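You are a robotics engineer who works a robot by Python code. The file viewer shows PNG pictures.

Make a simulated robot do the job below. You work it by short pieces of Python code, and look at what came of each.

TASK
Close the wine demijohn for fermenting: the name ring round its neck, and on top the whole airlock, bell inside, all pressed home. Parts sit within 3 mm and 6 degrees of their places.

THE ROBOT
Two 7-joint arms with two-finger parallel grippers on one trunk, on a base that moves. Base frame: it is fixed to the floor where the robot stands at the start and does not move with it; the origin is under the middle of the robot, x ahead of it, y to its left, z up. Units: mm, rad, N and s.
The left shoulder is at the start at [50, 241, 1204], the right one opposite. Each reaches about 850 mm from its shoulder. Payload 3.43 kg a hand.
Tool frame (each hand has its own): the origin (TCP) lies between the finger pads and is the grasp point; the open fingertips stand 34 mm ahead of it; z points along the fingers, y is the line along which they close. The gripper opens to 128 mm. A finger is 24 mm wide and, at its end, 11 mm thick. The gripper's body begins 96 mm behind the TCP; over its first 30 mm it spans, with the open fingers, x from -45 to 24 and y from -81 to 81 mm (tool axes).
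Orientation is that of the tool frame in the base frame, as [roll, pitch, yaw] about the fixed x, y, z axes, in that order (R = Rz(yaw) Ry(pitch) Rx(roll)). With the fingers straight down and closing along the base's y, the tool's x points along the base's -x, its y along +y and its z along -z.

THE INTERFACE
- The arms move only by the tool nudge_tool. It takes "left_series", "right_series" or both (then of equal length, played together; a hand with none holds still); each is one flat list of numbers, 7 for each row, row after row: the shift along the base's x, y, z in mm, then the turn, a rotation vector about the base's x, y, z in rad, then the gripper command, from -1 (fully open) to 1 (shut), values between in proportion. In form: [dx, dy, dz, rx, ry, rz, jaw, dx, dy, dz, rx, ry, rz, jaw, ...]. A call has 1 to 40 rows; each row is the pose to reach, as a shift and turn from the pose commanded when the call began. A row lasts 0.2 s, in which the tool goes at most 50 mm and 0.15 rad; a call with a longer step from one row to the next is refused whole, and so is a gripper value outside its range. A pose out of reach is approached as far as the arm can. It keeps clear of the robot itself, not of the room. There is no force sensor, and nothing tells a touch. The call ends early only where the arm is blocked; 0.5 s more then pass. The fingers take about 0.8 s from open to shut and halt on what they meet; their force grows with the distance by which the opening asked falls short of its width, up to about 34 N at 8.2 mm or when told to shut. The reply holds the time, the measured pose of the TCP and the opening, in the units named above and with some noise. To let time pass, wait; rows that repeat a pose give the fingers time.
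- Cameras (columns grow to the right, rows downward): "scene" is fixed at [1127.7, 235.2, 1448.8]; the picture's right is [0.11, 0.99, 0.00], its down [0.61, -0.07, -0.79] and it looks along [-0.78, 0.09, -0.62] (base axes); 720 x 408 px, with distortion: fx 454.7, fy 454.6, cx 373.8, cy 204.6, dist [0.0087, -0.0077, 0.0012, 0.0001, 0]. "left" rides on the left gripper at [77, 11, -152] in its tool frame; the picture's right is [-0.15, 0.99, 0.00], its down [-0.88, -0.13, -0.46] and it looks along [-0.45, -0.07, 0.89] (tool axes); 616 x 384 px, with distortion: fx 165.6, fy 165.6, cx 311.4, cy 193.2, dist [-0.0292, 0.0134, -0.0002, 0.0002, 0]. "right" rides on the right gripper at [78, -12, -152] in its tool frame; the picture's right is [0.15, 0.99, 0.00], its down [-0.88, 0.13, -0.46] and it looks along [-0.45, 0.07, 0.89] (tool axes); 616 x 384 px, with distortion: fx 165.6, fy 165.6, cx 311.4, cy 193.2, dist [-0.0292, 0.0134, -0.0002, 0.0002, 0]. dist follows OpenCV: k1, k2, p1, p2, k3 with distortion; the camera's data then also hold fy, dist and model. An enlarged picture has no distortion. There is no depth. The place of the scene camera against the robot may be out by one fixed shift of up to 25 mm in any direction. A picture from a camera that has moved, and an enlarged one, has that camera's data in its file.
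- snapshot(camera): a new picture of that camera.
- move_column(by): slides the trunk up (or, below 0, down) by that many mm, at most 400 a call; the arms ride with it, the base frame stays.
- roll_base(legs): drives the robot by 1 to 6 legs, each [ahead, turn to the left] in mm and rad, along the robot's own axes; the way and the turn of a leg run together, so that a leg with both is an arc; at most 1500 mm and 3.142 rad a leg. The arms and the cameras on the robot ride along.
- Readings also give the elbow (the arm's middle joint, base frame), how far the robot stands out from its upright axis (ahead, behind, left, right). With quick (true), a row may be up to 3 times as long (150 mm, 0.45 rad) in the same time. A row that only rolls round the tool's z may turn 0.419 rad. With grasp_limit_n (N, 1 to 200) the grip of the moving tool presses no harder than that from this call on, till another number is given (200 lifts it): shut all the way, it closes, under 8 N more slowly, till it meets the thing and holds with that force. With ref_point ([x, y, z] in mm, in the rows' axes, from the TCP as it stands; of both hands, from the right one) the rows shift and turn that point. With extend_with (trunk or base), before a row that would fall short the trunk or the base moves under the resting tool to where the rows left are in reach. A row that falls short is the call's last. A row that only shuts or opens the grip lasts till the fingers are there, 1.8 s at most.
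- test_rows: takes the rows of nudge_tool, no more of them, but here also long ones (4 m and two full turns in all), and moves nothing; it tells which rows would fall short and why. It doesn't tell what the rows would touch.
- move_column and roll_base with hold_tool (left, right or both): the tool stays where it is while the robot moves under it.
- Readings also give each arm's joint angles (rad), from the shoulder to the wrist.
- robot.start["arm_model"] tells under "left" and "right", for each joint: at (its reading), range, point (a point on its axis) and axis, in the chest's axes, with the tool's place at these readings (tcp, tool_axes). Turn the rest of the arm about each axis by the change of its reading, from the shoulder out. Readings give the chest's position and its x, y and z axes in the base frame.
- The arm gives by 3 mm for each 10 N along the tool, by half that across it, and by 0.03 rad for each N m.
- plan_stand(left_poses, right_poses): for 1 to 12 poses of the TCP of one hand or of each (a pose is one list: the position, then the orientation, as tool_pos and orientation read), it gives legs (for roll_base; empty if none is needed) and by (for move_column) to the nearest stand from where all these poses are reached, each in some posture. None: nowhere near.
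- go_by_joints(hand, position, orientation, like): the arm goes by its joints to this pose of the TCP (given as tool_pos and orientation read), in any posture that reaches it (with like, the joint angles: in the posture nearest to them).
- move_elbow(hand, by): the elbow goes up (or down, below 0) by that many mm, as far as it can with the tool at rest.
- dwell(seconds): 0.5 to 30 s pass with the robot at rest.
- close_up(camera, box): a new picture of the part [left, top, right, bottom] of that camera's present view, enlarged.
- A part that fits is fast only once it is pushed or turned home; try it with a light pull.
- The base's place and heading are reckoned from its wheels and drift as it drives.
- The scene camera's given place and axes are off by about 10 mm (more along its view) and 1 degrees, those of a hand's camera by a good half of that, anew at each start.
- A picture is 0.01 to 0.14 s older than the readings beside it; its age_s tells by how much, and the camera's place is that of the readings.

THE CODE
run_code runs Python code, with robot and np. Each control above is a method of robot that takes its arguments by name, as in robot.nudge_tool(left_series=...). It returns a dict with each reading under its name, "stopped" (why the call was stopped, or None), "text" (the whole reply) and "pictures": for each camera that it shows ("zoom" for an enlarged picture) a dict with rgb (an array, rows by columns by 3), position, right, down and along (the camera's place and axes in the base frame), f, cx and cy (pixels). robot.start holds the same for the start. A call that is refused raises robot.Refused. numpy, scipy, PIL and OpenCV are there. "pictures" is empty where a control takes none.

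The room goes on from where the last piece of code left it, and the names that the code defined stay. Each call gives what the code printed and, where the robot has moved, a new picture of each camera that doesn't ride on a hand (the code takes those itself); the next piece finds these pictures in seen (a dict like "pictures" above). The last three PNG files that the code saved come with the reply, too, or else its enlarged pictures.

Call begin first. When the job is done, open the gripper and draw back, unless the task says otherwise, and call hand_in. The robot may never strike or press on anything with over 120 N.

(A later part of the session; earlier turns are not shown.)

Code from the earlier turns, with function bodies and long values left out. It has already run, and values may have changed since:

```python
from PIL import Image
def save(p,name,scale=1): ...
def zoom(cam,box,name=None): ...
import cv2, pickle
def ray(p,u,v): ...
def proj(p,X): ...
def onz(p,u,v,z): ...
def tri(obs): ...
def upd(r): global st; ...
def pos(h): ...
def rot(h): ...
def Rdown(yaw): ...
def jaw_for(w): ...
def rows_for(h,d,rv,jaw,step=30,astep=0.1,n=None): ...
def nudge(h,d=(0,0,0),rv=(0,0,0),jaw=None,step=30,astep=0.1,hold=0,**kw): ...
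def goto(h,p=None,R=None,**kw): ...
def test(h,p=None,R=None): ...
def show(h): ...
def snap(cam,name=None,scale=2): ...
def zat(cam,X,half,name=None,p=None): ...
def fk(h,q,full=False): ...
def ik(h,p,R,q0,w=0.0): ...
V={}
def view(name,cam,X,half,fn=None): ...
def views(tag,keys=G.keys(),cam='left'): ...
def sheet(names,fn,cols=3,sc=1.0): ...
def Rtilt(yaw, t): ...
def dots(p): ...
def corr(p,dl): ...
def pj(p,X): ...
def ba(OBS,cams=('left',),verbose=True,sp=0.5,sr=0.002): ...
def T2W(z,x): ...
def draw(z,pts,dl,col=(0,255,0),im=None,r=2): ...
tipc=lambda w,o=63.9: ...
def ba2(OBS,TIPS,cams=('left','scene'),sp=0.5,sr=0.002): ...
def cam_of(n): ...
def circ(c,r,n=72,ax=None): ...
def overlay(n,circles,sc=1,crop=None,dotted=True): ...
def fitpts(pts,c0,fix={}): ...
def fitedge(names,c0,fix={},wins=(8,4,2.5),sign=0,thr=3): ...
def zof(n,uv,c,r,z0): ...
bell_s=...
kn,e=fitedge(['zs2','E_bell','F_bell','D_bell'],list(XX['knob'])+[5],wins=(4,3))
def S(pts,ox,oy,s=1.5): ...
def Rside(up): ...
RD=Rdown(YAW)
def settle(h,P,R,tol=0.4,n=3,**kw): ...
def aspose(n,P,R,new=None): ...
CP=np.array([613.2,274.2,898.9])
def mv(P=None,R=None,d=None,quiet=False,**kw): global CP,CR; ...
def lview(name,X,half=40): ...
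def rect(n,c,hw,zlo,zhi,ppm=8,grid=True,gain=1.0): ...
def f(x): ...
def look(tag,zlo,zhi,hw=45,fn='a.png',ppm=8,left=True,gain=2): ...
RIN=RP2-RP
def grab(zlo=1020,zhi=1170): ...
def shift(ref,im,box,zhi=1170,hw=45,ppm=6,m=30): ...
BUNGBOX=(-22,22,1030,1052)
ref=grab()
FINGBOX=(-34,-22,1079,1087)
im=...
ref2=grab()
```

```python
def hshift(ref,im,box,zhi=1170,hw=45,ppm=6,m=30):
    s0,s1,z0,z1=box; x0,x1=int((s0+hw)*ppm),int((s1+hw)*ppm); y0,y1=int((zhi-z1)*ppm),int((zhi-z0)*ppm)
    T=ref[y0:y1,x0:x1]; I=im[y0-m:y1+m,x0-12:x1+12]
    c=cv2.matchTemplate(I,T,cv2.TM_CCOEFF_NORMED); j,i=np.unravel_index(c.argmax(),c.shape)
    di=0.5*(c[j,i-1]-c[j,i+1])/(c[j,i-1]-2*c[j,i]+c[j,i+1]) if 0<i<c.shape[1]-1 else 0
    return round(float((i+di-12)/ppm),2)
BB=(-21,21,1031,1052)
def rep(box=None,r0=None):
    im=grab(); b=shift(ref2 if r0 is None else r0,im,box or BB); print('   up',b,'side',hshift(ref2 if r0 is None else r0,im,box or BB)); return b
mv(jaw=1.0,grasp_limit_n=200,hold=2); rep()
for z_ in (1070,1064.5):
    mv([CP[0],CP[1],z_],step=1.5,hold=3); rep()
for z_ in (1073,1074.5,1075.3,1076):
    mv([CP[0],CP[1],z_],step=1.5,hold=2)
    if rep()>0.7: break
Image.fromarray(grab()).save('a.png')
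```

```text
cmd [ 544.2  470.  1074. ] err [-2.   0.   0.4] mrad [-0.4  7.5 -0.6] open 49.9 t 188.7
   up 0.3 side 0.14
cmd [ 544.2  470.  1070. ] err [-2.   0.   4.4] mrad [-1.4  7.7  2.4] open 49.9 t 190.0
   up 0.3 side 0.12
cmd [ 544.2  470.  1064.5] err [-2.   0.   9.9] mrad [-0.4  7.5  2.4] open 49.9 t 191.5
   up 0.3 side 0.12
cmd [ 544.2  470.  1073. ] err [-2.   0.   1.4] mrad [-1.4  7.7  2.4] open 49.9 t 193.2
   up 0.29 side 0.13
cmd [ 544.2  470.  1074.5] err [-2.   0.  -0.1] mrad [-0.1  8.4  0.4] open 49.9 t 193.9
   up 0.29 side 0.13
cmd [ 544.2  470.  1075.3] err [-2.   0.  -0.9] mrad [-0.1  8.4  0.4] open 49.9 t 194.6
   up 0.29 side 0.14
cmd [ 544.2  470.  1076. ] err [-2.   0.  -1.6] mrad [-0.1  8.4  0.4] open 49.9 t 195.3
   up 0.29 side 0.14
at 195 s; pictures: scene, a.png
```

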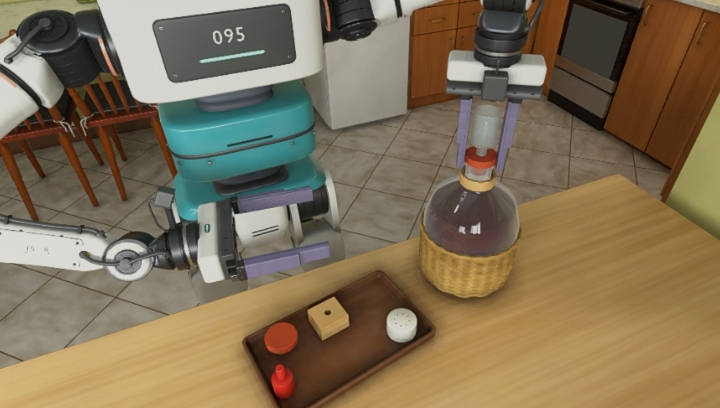

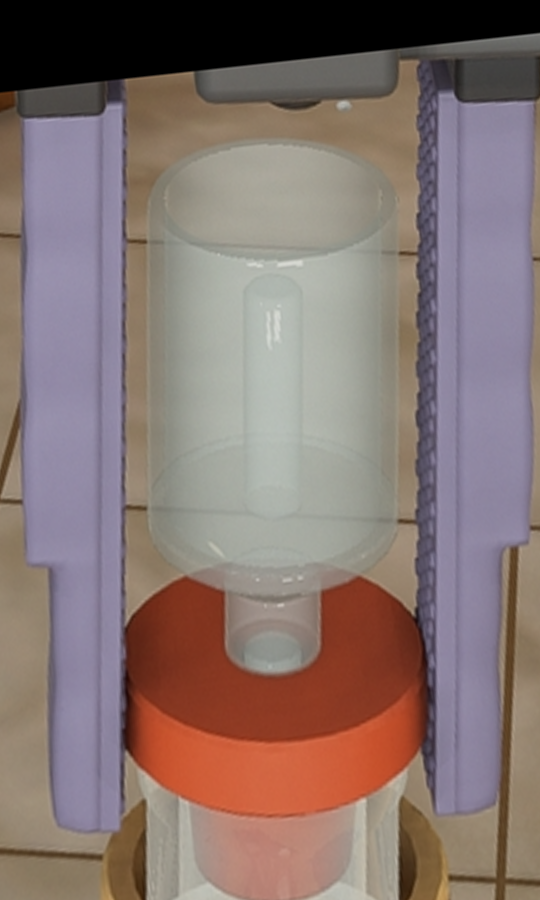

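```python
mv([CP[0],CP[1],1072.5],step=1.5,hold=1)
mv(jaw=jaw_for(70),hold=2); rep()
ref3=grab()
mv([CP[0],CP[1],1195],step=15)
look('a13',1030,1160,40,'a.png',6)
bt,e=fitedge(['a13','a13s'],[544.2,470.2,1135.5,20.7],wins=(8,4,3)); print('body top',bt,e)
nudge('right',-RIN-[0,0,5]+[0,-40,0]); show('right')
L=np.array([756.6,135.5,864.])
mv([640,300,1150],step=30)
print(test('left',[L[0],L[1],1000]))
mv([L[0],L[1],1000],step=30,jaw=jaw_for(36)); 
print(test('left',[L[0],L[1],875]))
mv([L[0],L[1],915],step=20); show('left')
lview('l1',L,40); view('l1s','scene',L,50)
c,e=fitedge(['l1'],kn,fix={2:kn[2]},wins=(10,4,3));print(c,e)
sheet([overlay('l1',[kn,bell_s]),overlay('l1s',[kn,bell_s]),overlay('a13',[bt]),overlay('a13s',[bt])],'b.png',2)
```

```text
cmd [ 544.2  470.  1072.5] err [-2.   0.   1.9] mrad [0.8 8.1 0.4] open 49.9 t 196.2
cmd [ 544.2  470.  1072.5] err [ 1.4 -0.2  1.2] mrad [0.8 8.1 0.4] open 70.1 t 197.4
   up 0.32 side 0.12
cmd [ 544.2  470.  1195. ] err [0.  0.7 0. ] mrad [-0.1  8.4  0.4] open 70.1 t 199.6
a13r right of picture = [0.989 0.149]
a13s right of picture = [0.372 0.928]
body top [ 544.736  469.883 1137.378   20.57 ] 0.47
right [ 633.9  -80.1 1008. ] [ 0.8   -1.57  -2.201] open 128.3 q [1.114, 1.583, -1.803, 1.934, 0.087, 1.122, -2.293] elbow [486.4, -460.2, 1193.5] chest [264.1, 48.1, 1204.0]
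cmd [ 640.  300. 1150.] err [-0.1  0.8  0.9] mrad [2.3 5.6 2.4] open 70.1 t 203.7
every row is in reach
cmd [ 756.6  135.5 1000. ] err [ 0.9 -1.1 -1.2] mrad [4.2 5.  2.4] open 35.8 t 206.0
every row is in reach
cmd [756.6 135.5 915. ] err [-0.6 -0.2 -0.9] mrad [2.3 5.6 2.4] open 35.8 t 207.4
left [756.  135.3 914.1] [ 3.141 -0.006  2.844] open 35.8 q [1.716, -0.124, -2.011, 1.079, 1.93, -1.251, 0.511] elbow [545.3, 332.3, 1240.6] chest [262.4, 48.2, 1204.1]
[757.553 135.371 864.092   5.149] 0.72
at 207 s; pictures: scene, a.png, b.png
```

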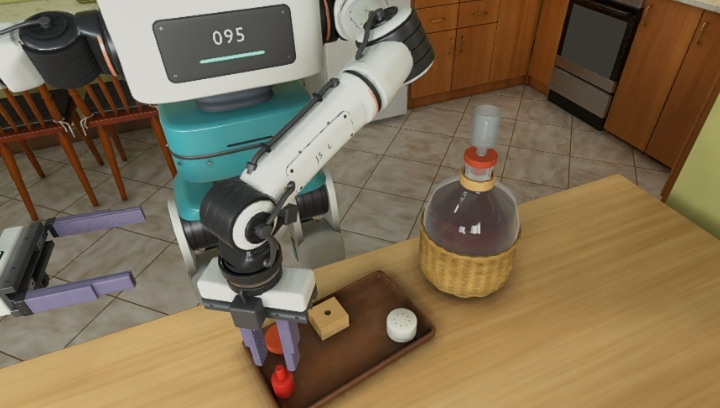

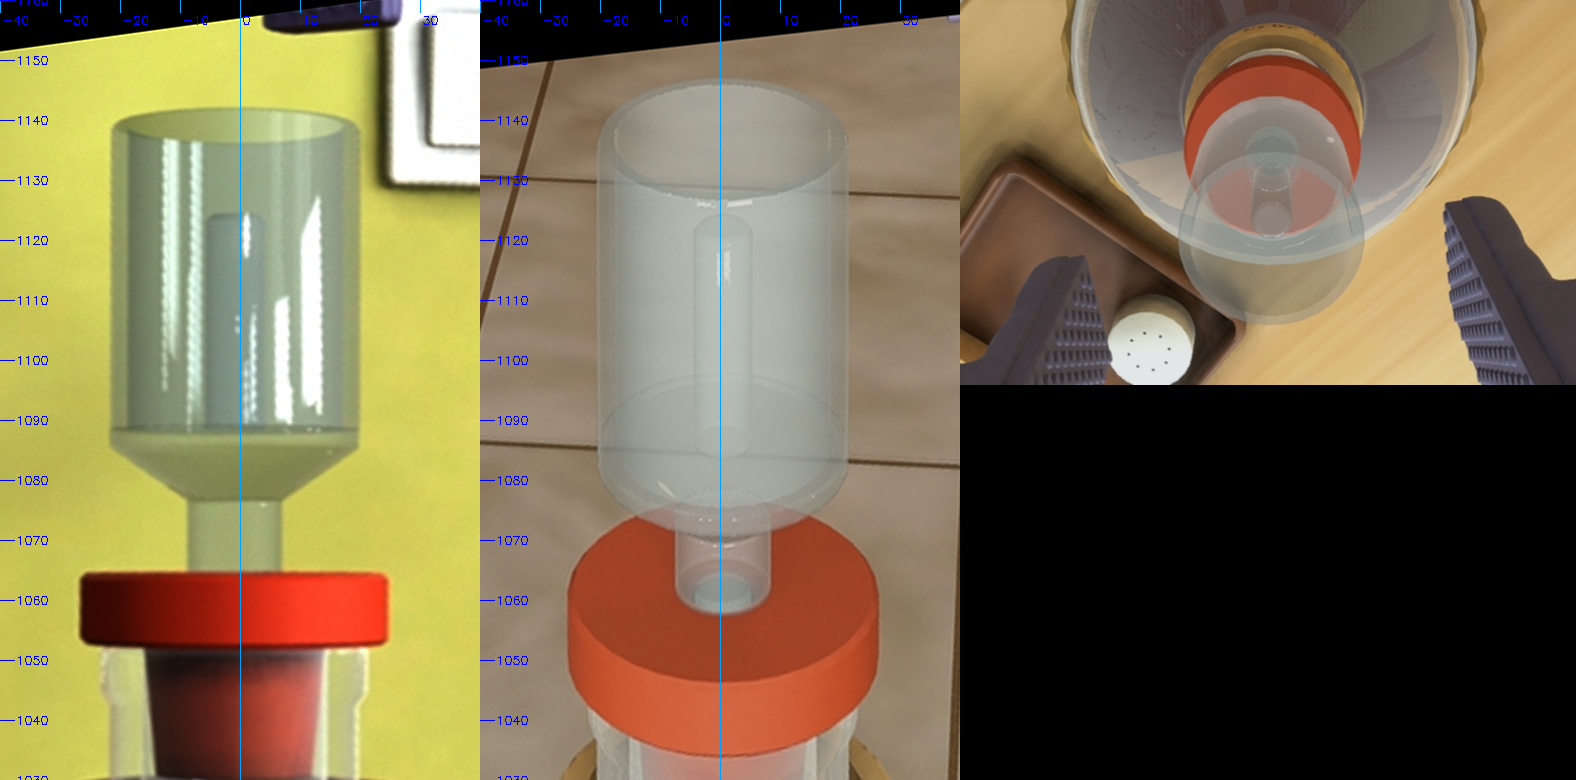

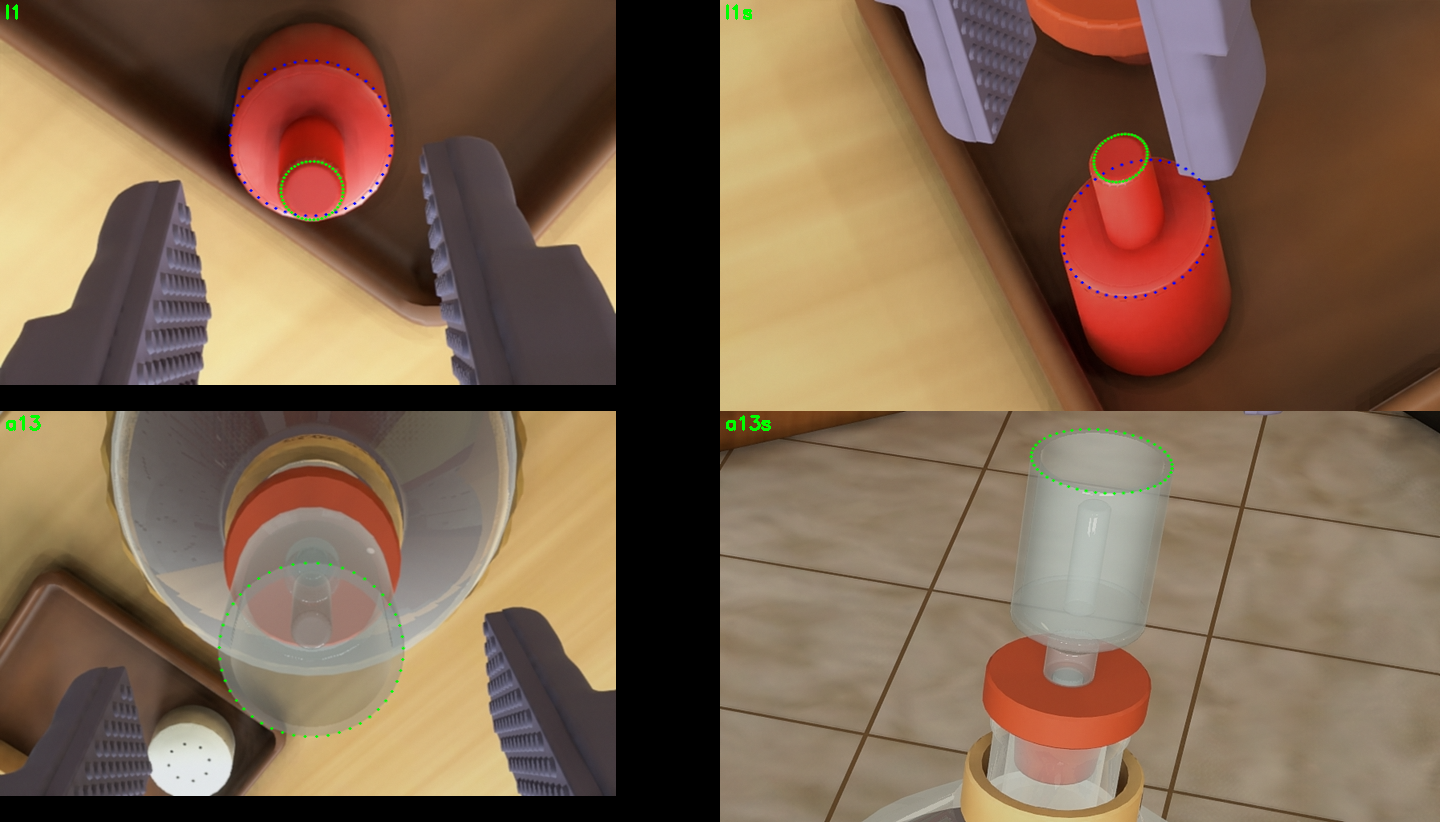

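```python
mv([757.0,135.5,888],step=8)
lview('l2',L,40); c,e=fitedge(['l2'],[757.3,135.4,864,5.1],fix={2:kn[2]},wins=(10,4,3));print(c,e)
dd=c[:2]-CP[:2]; print(dd)
if np.linalg.norm(dd)<2:
    mv(d=[dd[0]*0.7,dd[1]*0.7,0])
    mv(jaw=1.0,grasp_limit_n=15,hold=2)
    mv(d=[0,0,15],step=5)
    mv(d=[0,0,60],step=20)
view('l3s','scene',CP+[0,0,-50],60); lview('l3',CP+[0,0,-35],40)
sheet([overlay('l2',[c]),overlay('l3s',[]),overlay('l3',[])],'a.png',2)
```

```text
cmd [757.  135.5 888. ] err [-0.4 -0.2  1.1] mrad [1.7 3.6 2.4] open 35.8 t 208.6
[756.464 134.952 864.092   4.999] 0.71
[-0.536 -0.548]
cmd [756.624 135.117 888.   ] err [-0.024  0.083  1.1  ] mrad [1.7 3.6 2.4] open 35.8 t 208.9
cmd [756.624 135.117 888.   ] err [-0.124 -0.017  1.1  ] mrad [1.7 3.6 2.4] open 10.9 t 211.1
cmd [756.624 135.117 903.   ] err [0.876 0.583 0.6  ] mrad [1.7 3.6 2.4] open 10.9 t 212.0
cmd [756.624 135.117 963.   ] err [-1.324 -0.117  0.5  ] mrad [1.7 3.6 2.4] open 10.9 t 213.1
at 213 s; pictures: scene, a.png
```

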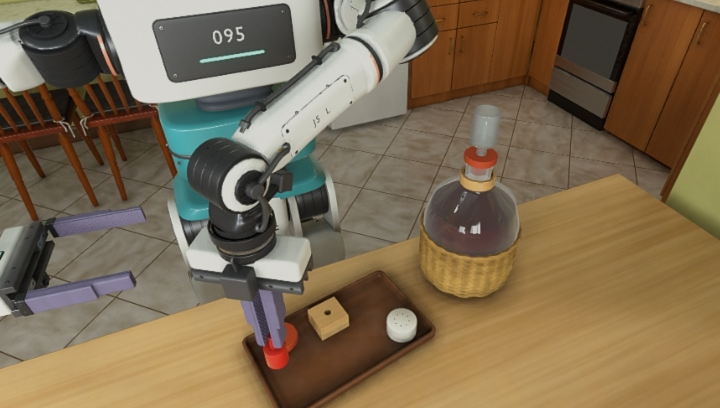

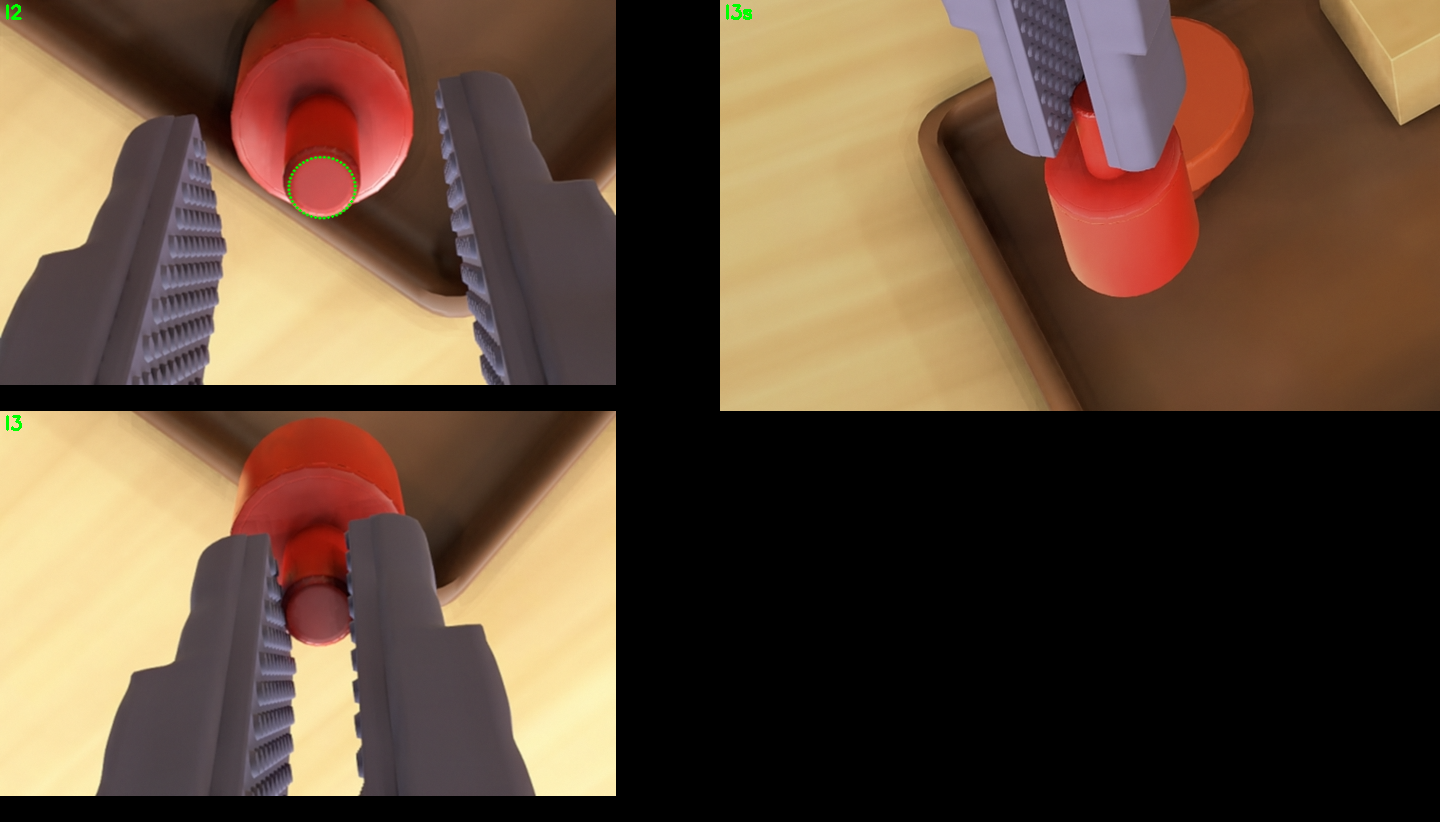

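```python
mv([700,230,1100],step=25)
mv([620,350,1235],step=25); show('left')
t=test('left',[544.5,470.1,1233]); print(t)
if 'every row' in t:
    mv([544.5,470.1,1233],step=20)
    mv([544.5,470.1,1225],step=4); show('left')
    nudge('right',RIN+[0,40,55]); upd(robot.dwell(seconds=0.5)); show('right')
    look('l4',1090,1210,35,'a.png',7)
```

```text
cmd [ 700.  230. 1100.] err [ 0.9 -0.4 -1.1] mrad [1.5 2.7 1.4] open 10.9 t 215.1
cmd [ 620.  350. 1235.] err [ 0.1  2.4 -0.7] mrad [1.5 2.7 1.4] open 10.9 t 217.2
left [ 620.1  352.4 1234.3] [ 3.141 -0.003  2.843] open 10.9 q [2.351, 0.609, -1.815, 1.525, 2.196, -1.819, 0.318] elbow [375.0, 504.3, 1388.5] chest [262.4, 47.9, 1203.3]
every row is in reach
cmd [ 544.5  470.1 1233. ] err [-1.2 -1.2  1. ] mrad [1.5 2.7 1.4] open 10.9 t 219.2
cmd [ 544.5  470.1 1225. ] err [ 0.6 -1.   0.7] mrad [4.  4.  1.4] open 10.9 t 219.8
left [ 545.1  469.1 1225.7] [ 3.139 -0.005  2.843] open 10.9 q [2.471, 0.974, -1.918, 1.676, 2.107, -1.932, 0.112] elbow [285.8, 566.6, 1348.9] chest [262.3, 48.5, 1203.0]
right [ 593.9  175.6 1045.9] [ 2.43  -1.569  2.455] open 128.3 q [1.119, 0.963, -1.646, 2.182, 0.419, 0.264, -2.484] elbow [621.2, -350.7, 1117.4] chest [262.9, 48.2, 1203.3]
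l4r right of picture = [0.989 0.146]
l4s right of picture = [0.372 0.928]
at 223 s; pictures: scene, a.png
```

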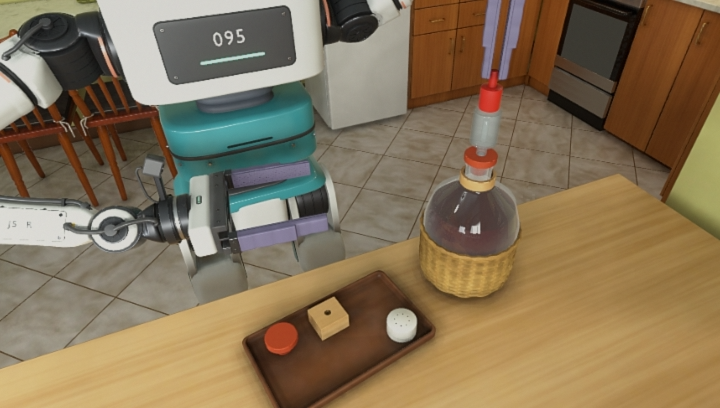

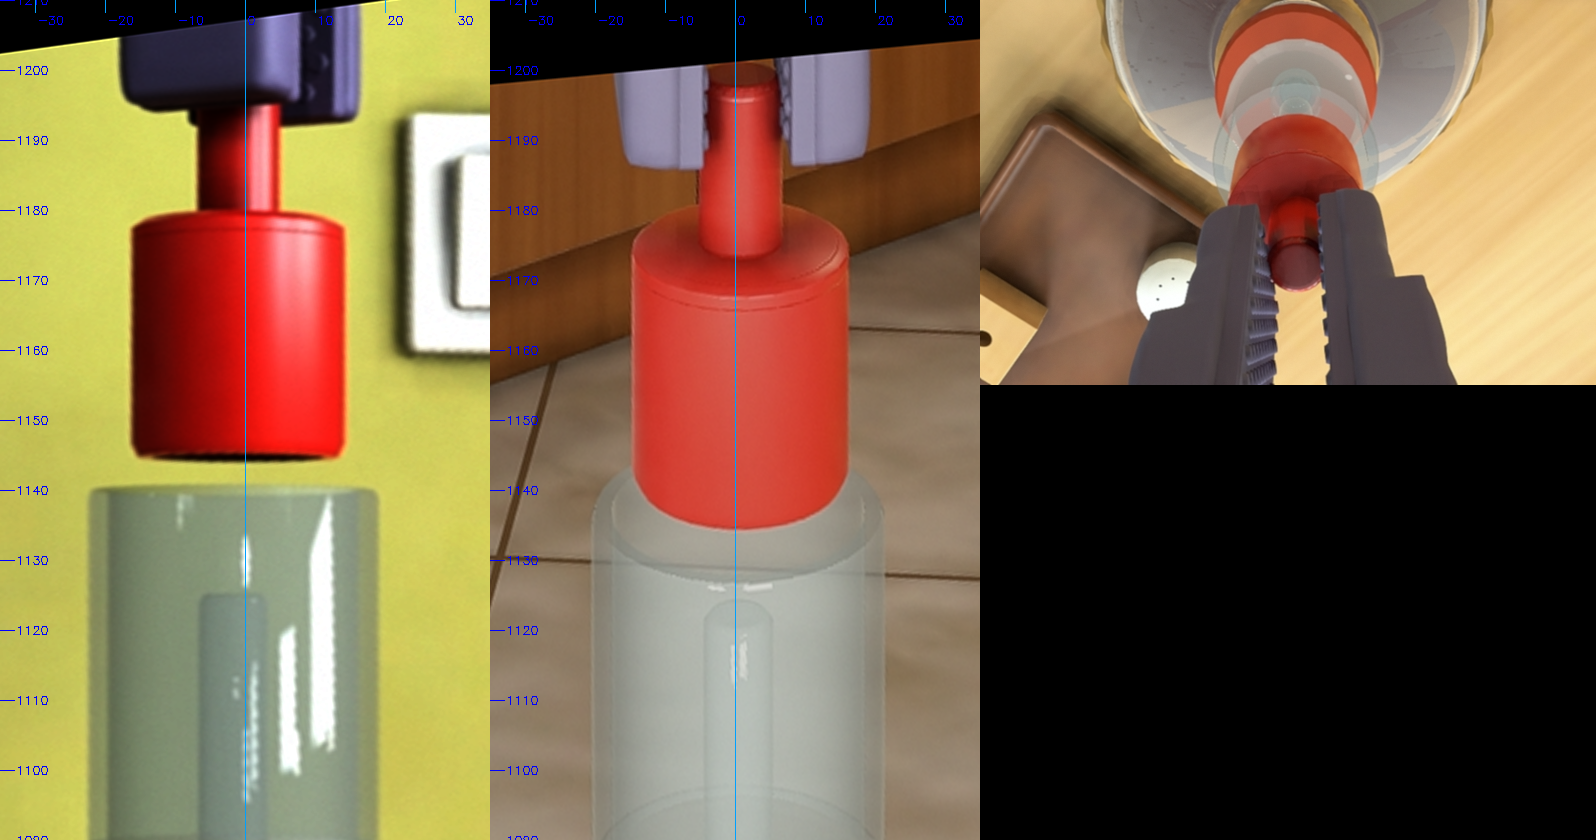

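```python
mv(d=[-0.65,-0.05,0])
mv([CP[0],CP[1],1200],step=4)
mv([CP[0],CP[1],1180],step=3)
mv([CP[0],CP[1],1176],step=1.5,hold=1)
look('l5',1075,1165,35,'a.png',9,left=False)
```

```text
cmd [ 543.85  470.05 1225.  ] err [ 0.55  0.15 -0.4 ] mrad [4.  4.  1.4] open 10.9 t 222.9
cmd [ 543.85  470.05 1200.  ] err [-1.05  0.35  0.4 ] mrad [4.  4.  1.4] open 10.9 t 224.7
cmd [ 543.85  470.05 1180.  ] err [-0.25 -0.15 -0.1 ] mrad [4.  4.  1.4] open 10.9 t 226.4
cmd [ 543.85  470.05 1176.  ] err [ 0.55  0.35 -0.4 ] mrad [4.  4.  1.4] open 10.9 t 227.4
l5r right of picture = [0.989 0.146]
l5s right of picture = [0.372 0.928]
at 227 s; pictures: scene, a.png
```

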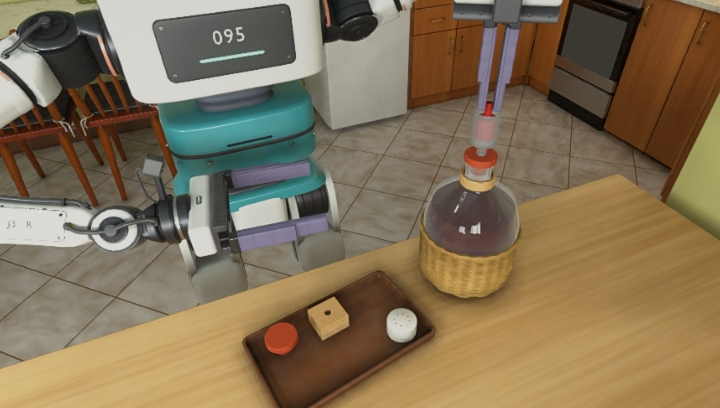

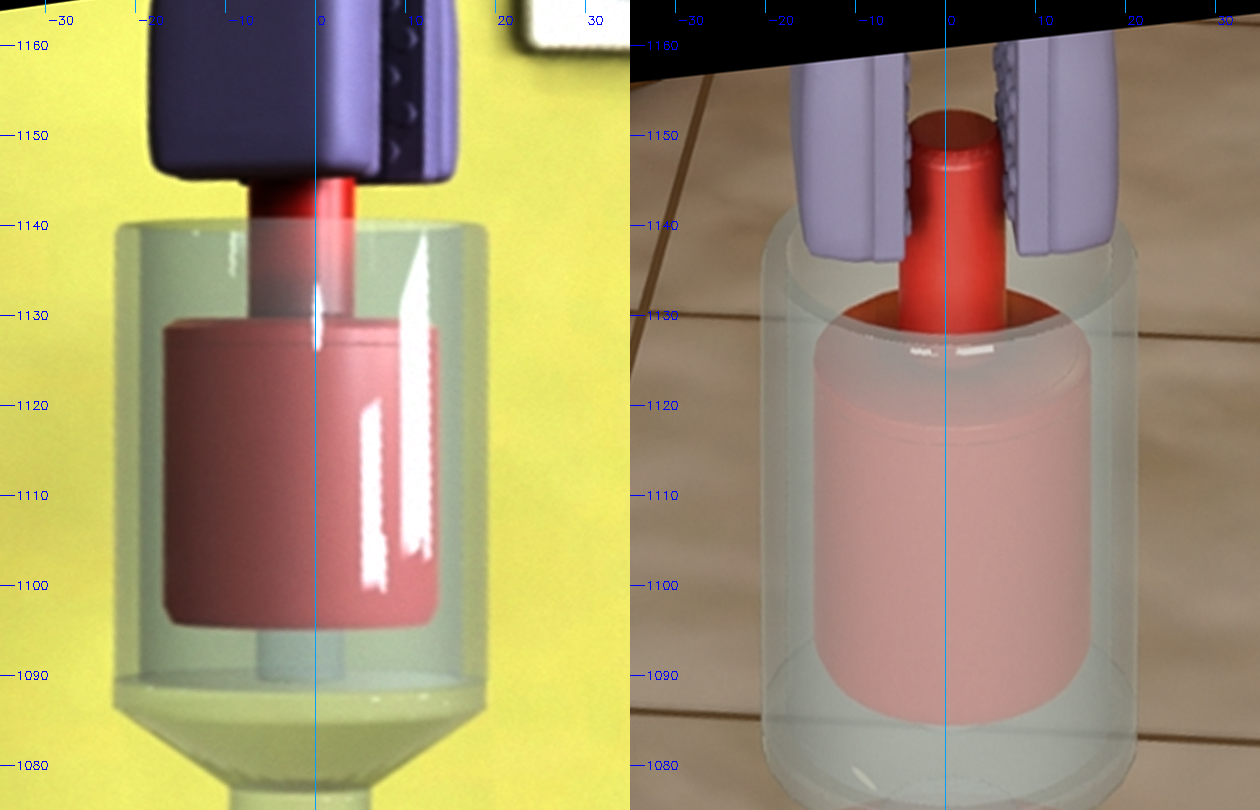

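```python
BELLBOX=(-13,13,1082,1092)
r0=grab()
mv(d=[0.05,-0.2,-1.5],hold=1); rep(BELLBOX,r0)
for i in range(4):
    mv(d=[0,0,-1],hold=1); rep(BELLBOX,r0)
    if i==1: look('l6',1075,1165,35,'b.png',7,left=False)
look('l7',1075,1165,35,'a.png',7,left=False)
```

```text
cmd [ 543.9   469.85 1174.5 ] err [ 1.1   0.75 -0.1 ] mrad [4.  4.  1.4] open 10.9 t 227.9
   up -0.83 side -0.05
cmd [ 543.9   469.85 1173.5 ] err [1.   0.65 0.6 ] mrad [4.  4.  1.4] open 10.9 t 228.4
   up -1.46 side -0.04
cmd [ 543.9   469.85 1172.5 ] err [1.   0.55 1.6 ] mrad [4.  0.9 1.4] open 10.9 t 228.9
   up -1.52 side -0.07
l6r right of picture = [0.989 0.146]
l6s right of picture = [0.372 0.928]
cmd [ 543.9   469.85 1171.5 ] err [1.   0.55 2.6 ] mrad [4.  0.9 1.4] open 10.9 t 229.4
   up -1.52 side -0.07
cmd [ 543.9   469.85 1170.5 ] err [0.9  0.45 3.6 ] mrad [4.  0.9 1.4] open 10.9 t 229.9
   up -1.56 side -0.09
l7r right of picture = [0.989 0.145]
l7s right of picture = [0.372 0.928]
at 230 s; pictures: scene, b.png, a.png
```

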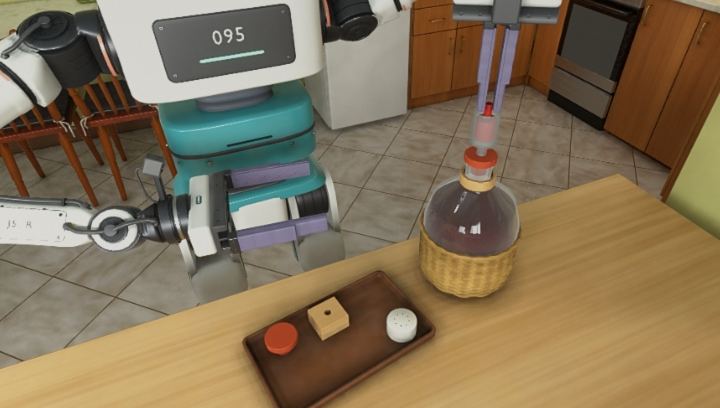

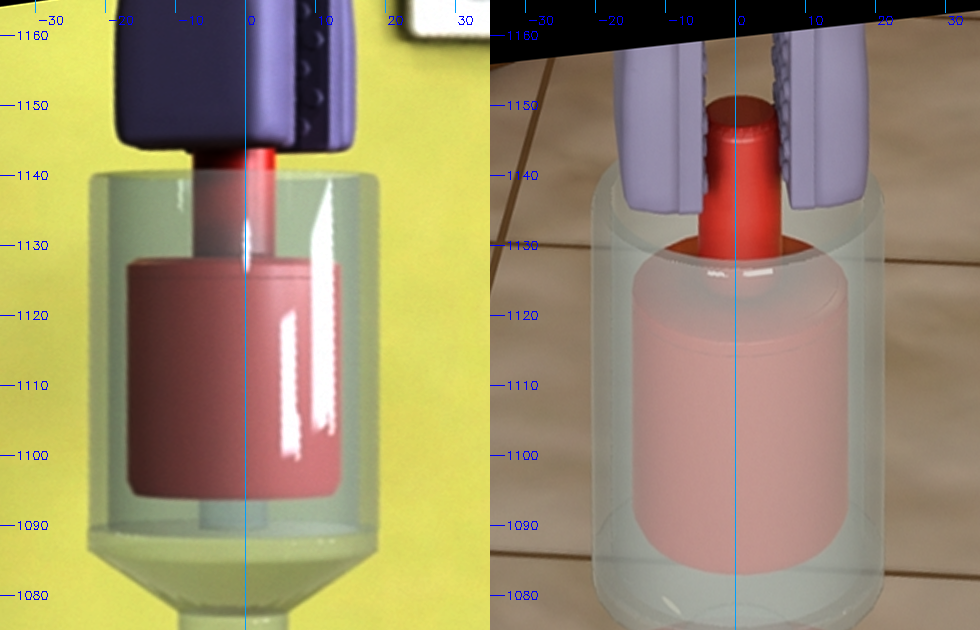

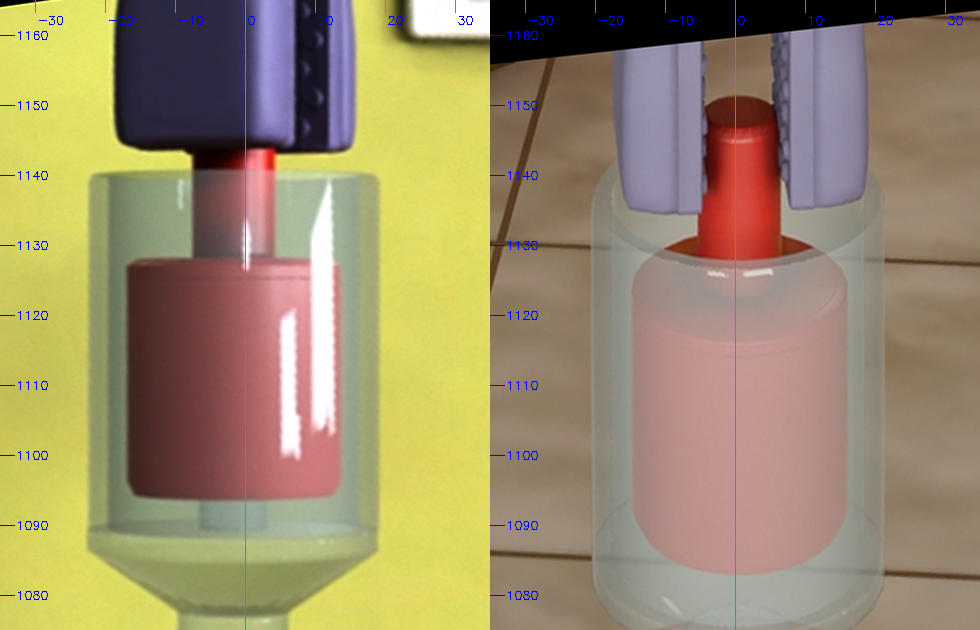

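```python
mv([CP[0],CP[1],1168.5],step=1,hold=2); rep(BELLBOX,r0)
for z_ in (1173.5,1174.8,1175.6):
    mv([CP[0],CP[1],z_],step=1.5,hold=2); rep(BELLBOX,r0); rep()
mv([CP[0],CP[1],1172],step=1,hold=2); rep(BELLBOX,r0)
mv([CP[0],CP[1],1173],step=1,hold=1)
mv(jaw=jaw_for(30),hold=2); rep(BELLBOX,r0); rep()
mv([CP[0],CP[1],1215],step=10)
look('l8',1030,1170,35,'a.png',6)
```

```text
cmd [ 543.9   469.85 1168.5 ] err [ 0.   -0.45  4.9 ] mrad [ 6.3 -1.9  1.4] open 10.9 t 230.8
   up -1.63 side 0.0
cmd [ 543.9   469.85 1173.5 ] err [ 0.2  -0.35  0.1 ] mrad [3.7 3.1 2.4] open 10.9 t 232.1
   up -1.49 side -0.16
   up 0.32 side 0.11
cmd [ 543.9   469.85 1174.8 ] err [ 0.1   0.05 -1.2 ] mrad [3.7 3.1 2.4] open 10.9 t 232.8
   up -1.26 side 0.19
   up 0.32 side 0.11
cmd [ 543.9   469.85 1175.6 ] err [ 1.2  -0.05 -0.4 ] mrad [3.7 3.1 2.4] open 10.9 t 233.5
   up -0.17 side 0.14
   up 0.32 side 0.11
cmd [ 543.9   469.85 1172.  ] err [-0.3   0.15  3.3 ] mrad [4.  0.9 2.4] open 10.9 t 234.8
   up -1.5 side 0.03
cmd [ 543.9   469.85 1173.  ] err [-0.3   0.25  2.4 ] mrad [4.6 2.8 2.4] open 10.9 t 235.3
cmd [ 543.9   469.85 1173.  ] err [ 0.3   0.35 -0.4 ] mrad [3.7 3.1 2.4] open 29.8 t 236.5
   up -1.45 side -0.12
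   up 0.32 side 0.11
cmd [ 543.9   469.85 1215.  ] err [-0.3   0.15  0.  ] mrad [3.7 3.1 2.4] open 29.8 t 237.9
l8r right of picture = [0.989 0.146]
l8s right of picture = [0.372 0.928]
at 238 s; pictures: scene, a.png
```

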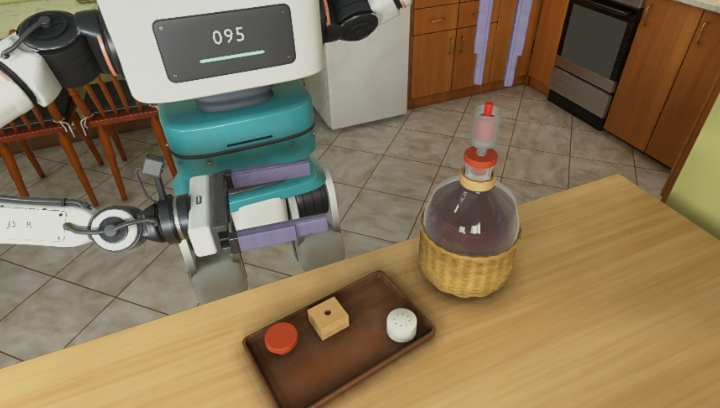

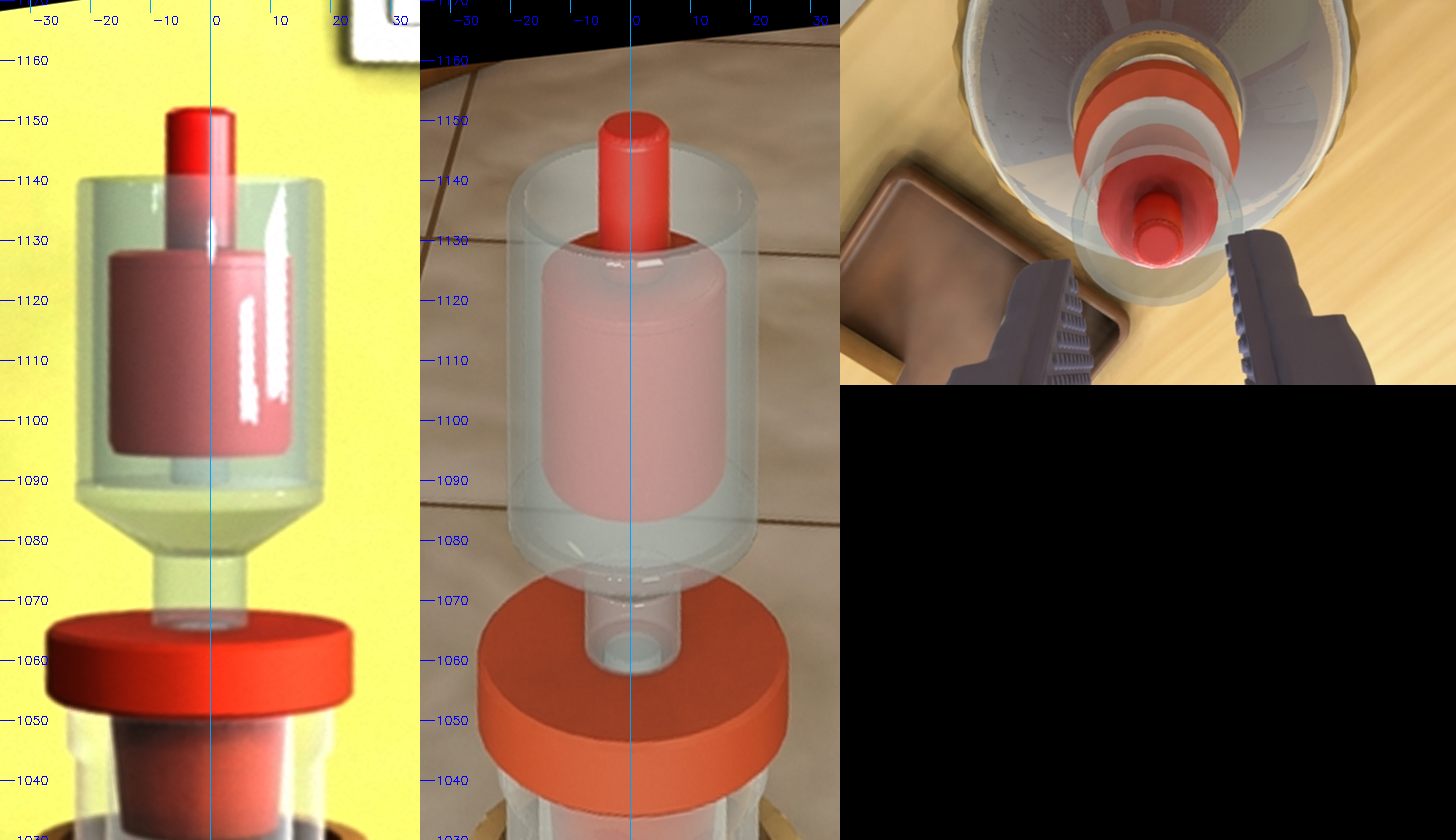

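```python
nudge('right',-RIN-[0,0,55]); show('right')
K=np.array([674.0,327.0,833.])
mv([620,380,1215],step=25)
mv([K[0],K[1],1080],step=30,jaw=jaw_for(60))
mv([K[0],K[1],900],step=25)
lview('c1',K,51); view('c1s','scene',K,55)
d=dots(V['c1']); print(len(d),np.mean([onz(cam_of('c1'),u,v,833.2) for u,v in d],0))
# tray corner: top of the rim, from stored views
print('rim corner',tri([(cam_of('B_cap'),502,168),(cam_of('C_cap'),287,326),(cam_of('D_cap'),390,313),(cam_of('H_cap'),391,281)]))
def foot(z,o):
    out=[]
    for sg in (1,-1):
        for x in np.linspace(-12,12,7):
            for y in (o/2,o/2+11): out.append(np.r_[K[:2],z]+RD.apply([x,sg*y,0]))
    return np.array(out)
ims=[]
for n in ('c1','c1s','B_cap','C_cap'):
    im=np.asarray(V[n]['rgb']).astype(np.uint8).copy()
    for u,v in pj(cam_of(n),foot(818,60)): cv2.circle(im,(int(u),int(v)),2,(0,255,0),-1)
    ims.append(im)
sheet(ims,'a.png',2)
```

```text
right [ 634.9  -43.4 1010.2] [-1.667 -1.569  0.268] open 128.3 q [1.152, 1.51, -1.824, 1.981, 0.113, 1.002, -2.297] elbow [504.5, -454.5, 1183.2] chest [262.9, 47.7, 1202.8]
cmd [ 620.  380. 1215.] err [ 0.1 -0.7 -0.6] mrad [4.9 3.7 2.4] open 29.8 t 241.3
cmd [ 674.  327. 1080.] err [ 0.3 -1.7 -0.3] mrad [3.9 7.2 2.4] open 59.9 t 243.0
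cmd [674. 327. 900.] err [-1.1  0.9 -3. ] mrad [5.2 4.7 0.4] open 59.9 t 245.0
8 [674.757 326.75  833.2  ]
rim corner (array([688.454, 379.174, 818.858]), [3.3, 2.9, 0.2, 0.3])
at 245 s; pictures: scene, a.png
```

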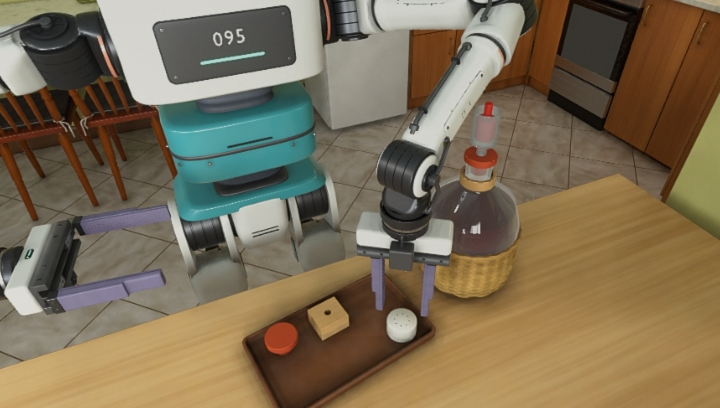

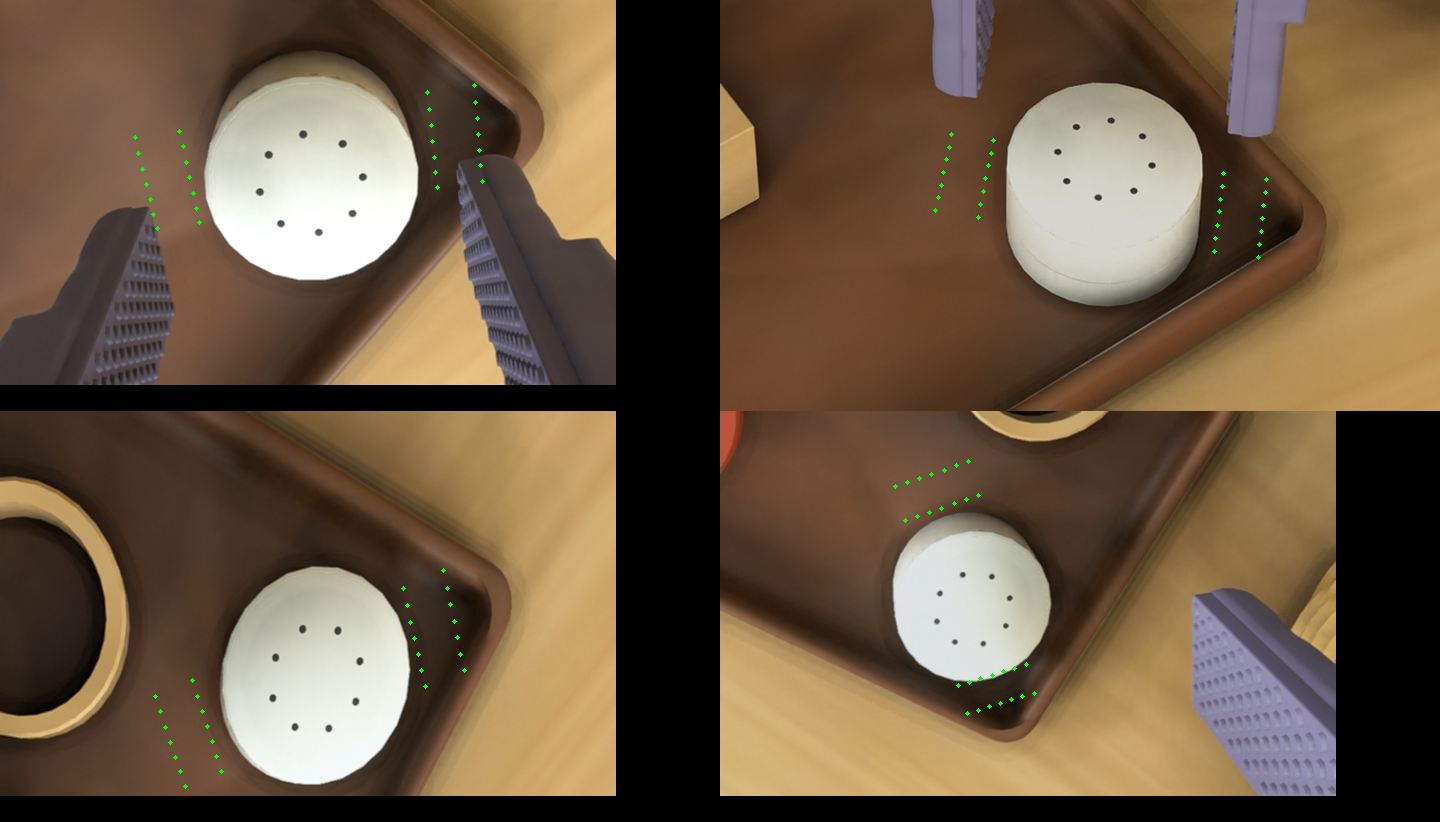

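```python
mv([674.4,326.9,872],step=10,jaw=jaw_for(56))
lview('c2',K,51); d=dots(V['c2']); c=np.mean([onz(cam_of('c2'),u,v,833.2) for u,v in d],0); print(len(d),c)
mv([c[0],c[1],853],step=5)
lview('c3',K,51); d=dots(V['c3']); c=np.mean([onz(cam_of('c3'),u,v,833.2) for u,v in d],0); print(len(d),c)
view('c3s','scene',K,55)
sheet(['c3','c3s'],'a.png',2)
```

```text
cmd [674.4 326.9 872. ] err [ 0.   0.6 -1.6] mrad [3.6 6.2 0.4] open 55.8 t 246.0
5 [678.909 325.348 833.2  ]
cmd [678.909 325.348 853.   ] err [ 0.391  0.052 -0.1  ] mrad [3.6 6.2 0.4] open 55.8 t 247.2
8 [672.641 326.933 833.2  ]
at 247 s; pictures: scene, a.png
```

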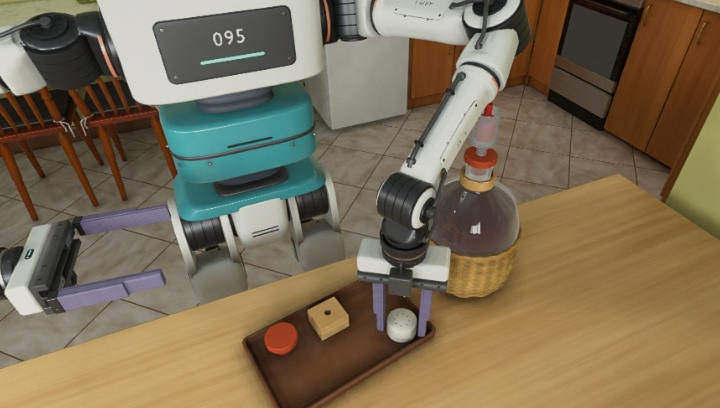

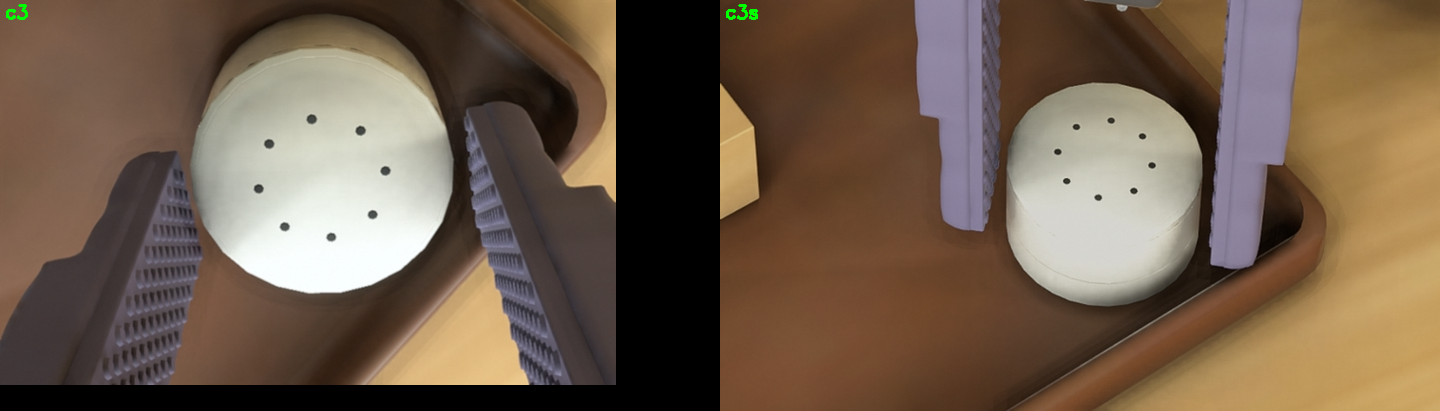

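```python
mv([673.5,327.0,853],step=3)
mv([673.5,327.0,851],step=2)
lview('c4',K,51); d=dots(V['c4']); c=np.mean([onz(cam_of('c4'),u,v,833.2) for u,v in d],0); print(len(d),c)
if len(d)==8 and np.linalg.norm(c[:2]-CP[:2])<1.5:
    mv(jaw=1.0,grasp_limit_n=25,hold=2)
    mv(d=[0,0,20],step=6)
    mv(d=[0,0,80],step=20)
lview('c5',CP+[0,0,-18],51); view('c5s','scene',CP+[0,0,-28],55)
sheet(['c4','c5','c5s'],'a.png',2)
```

```text
cmd [673.5 327.  853. ] err [-0.9  0.7  0.1] mrad [ 2.7  3.3 -0.6] open 55.8 t 247.9
cmd [673.5 327.  851. ] err [ 0.  -0.1  0.4] mrad [3.9 7.2 3.4] open 55.8 t 248.4
6 [676.402 328.387 833.2  ]
at 248 s; pictures: scene, a.png
```

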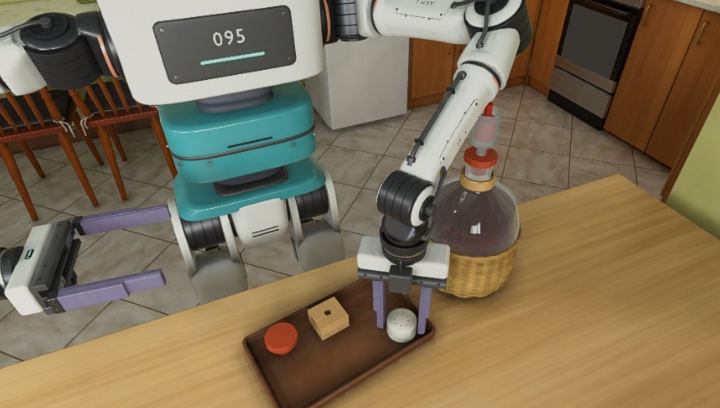

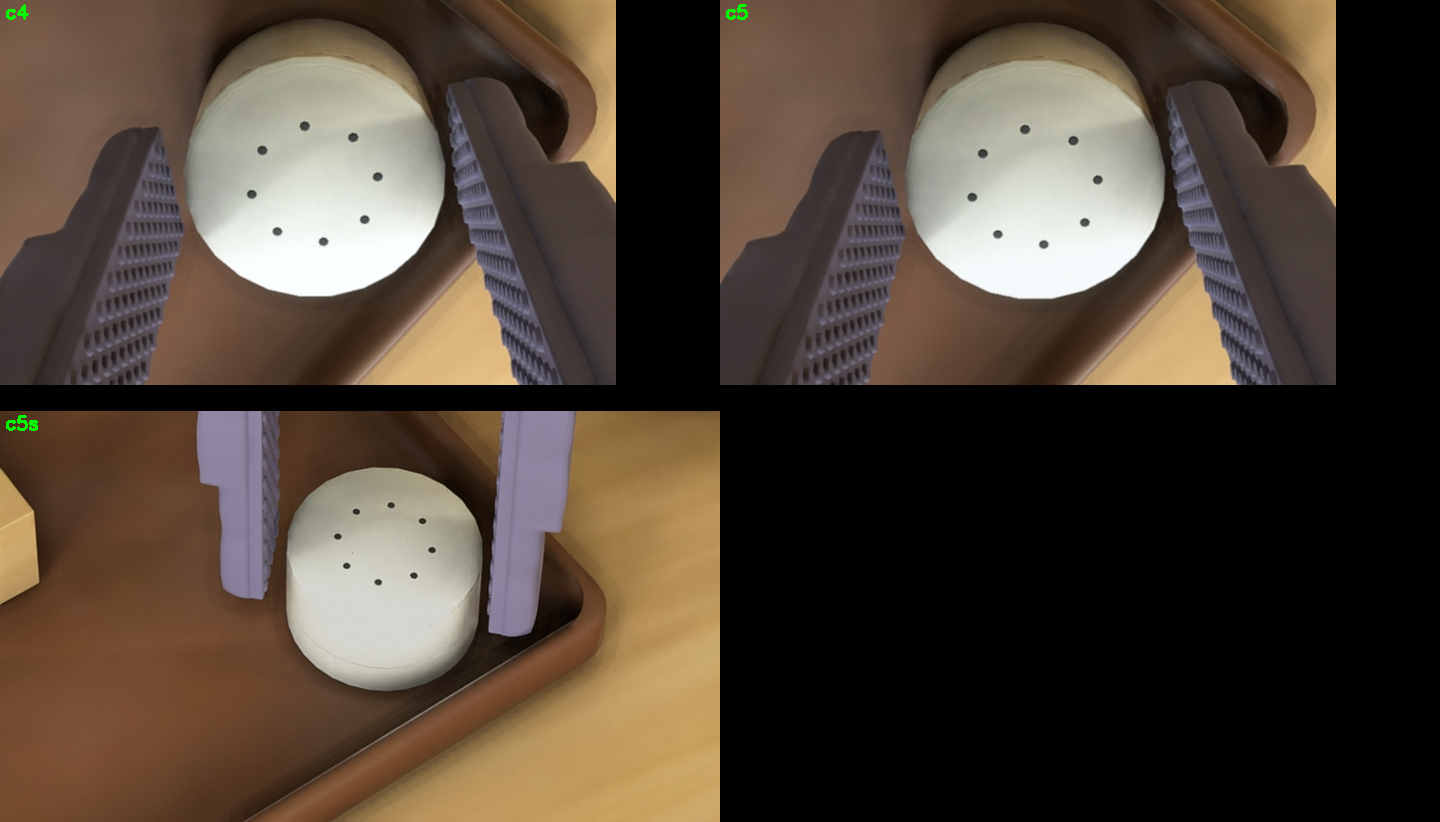

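```python
c=np.mean([onz(cam_of('c4'),u,v,833.2) for u,v in [(304.5,126),(353,137),(377.5,176.5),(364.5,219),(323.5,241.5),(277,231),(251.5,194),(262.5,150)]],0); print(c)
dd=c[:2]-CP[:2]
if np.linalg.norm(dd)<2:
    mv(d=[dd[0],dd[1],0])
    mv(jaw=1.0,grasp_limit_n=25,hold=2)
    mv(d=[0,0,20],step=6)
    mv(d=[0,0,80],step=20)
lview('c5',CP+[0,0,-18],51); view('c5s','scene',CP+[0,0,-28],55)
sheet(['c5','c5s'],'a.png',2)
```

```text
[672.804 328.19  833.2  ]
cmd [672.804 328.19  851.   ] err [-0.804 -0.59  -1.6  ] mrad [3.9 7.2 1.4] open 55.8 t 249.0
cmd [672.804 328.19  851.   ] err [-0.804 -0.49  -1.6  ] mrad [3.9 7.2 1.4] open 48.4 t 250.9
cmd [672.804 328.19  871.   ] err [ 1.296 -0.09  -0.7  ] mrad [3.9 7.2 1.4] open 48.4 t 252.0
cmd [672.804 328.19  951.   ] err [0.096 0.51  0.   ] mrad [3.9 7.2 1.4] open 48.4 t 253.3
at 253 s; pictures: scene, a.png
```

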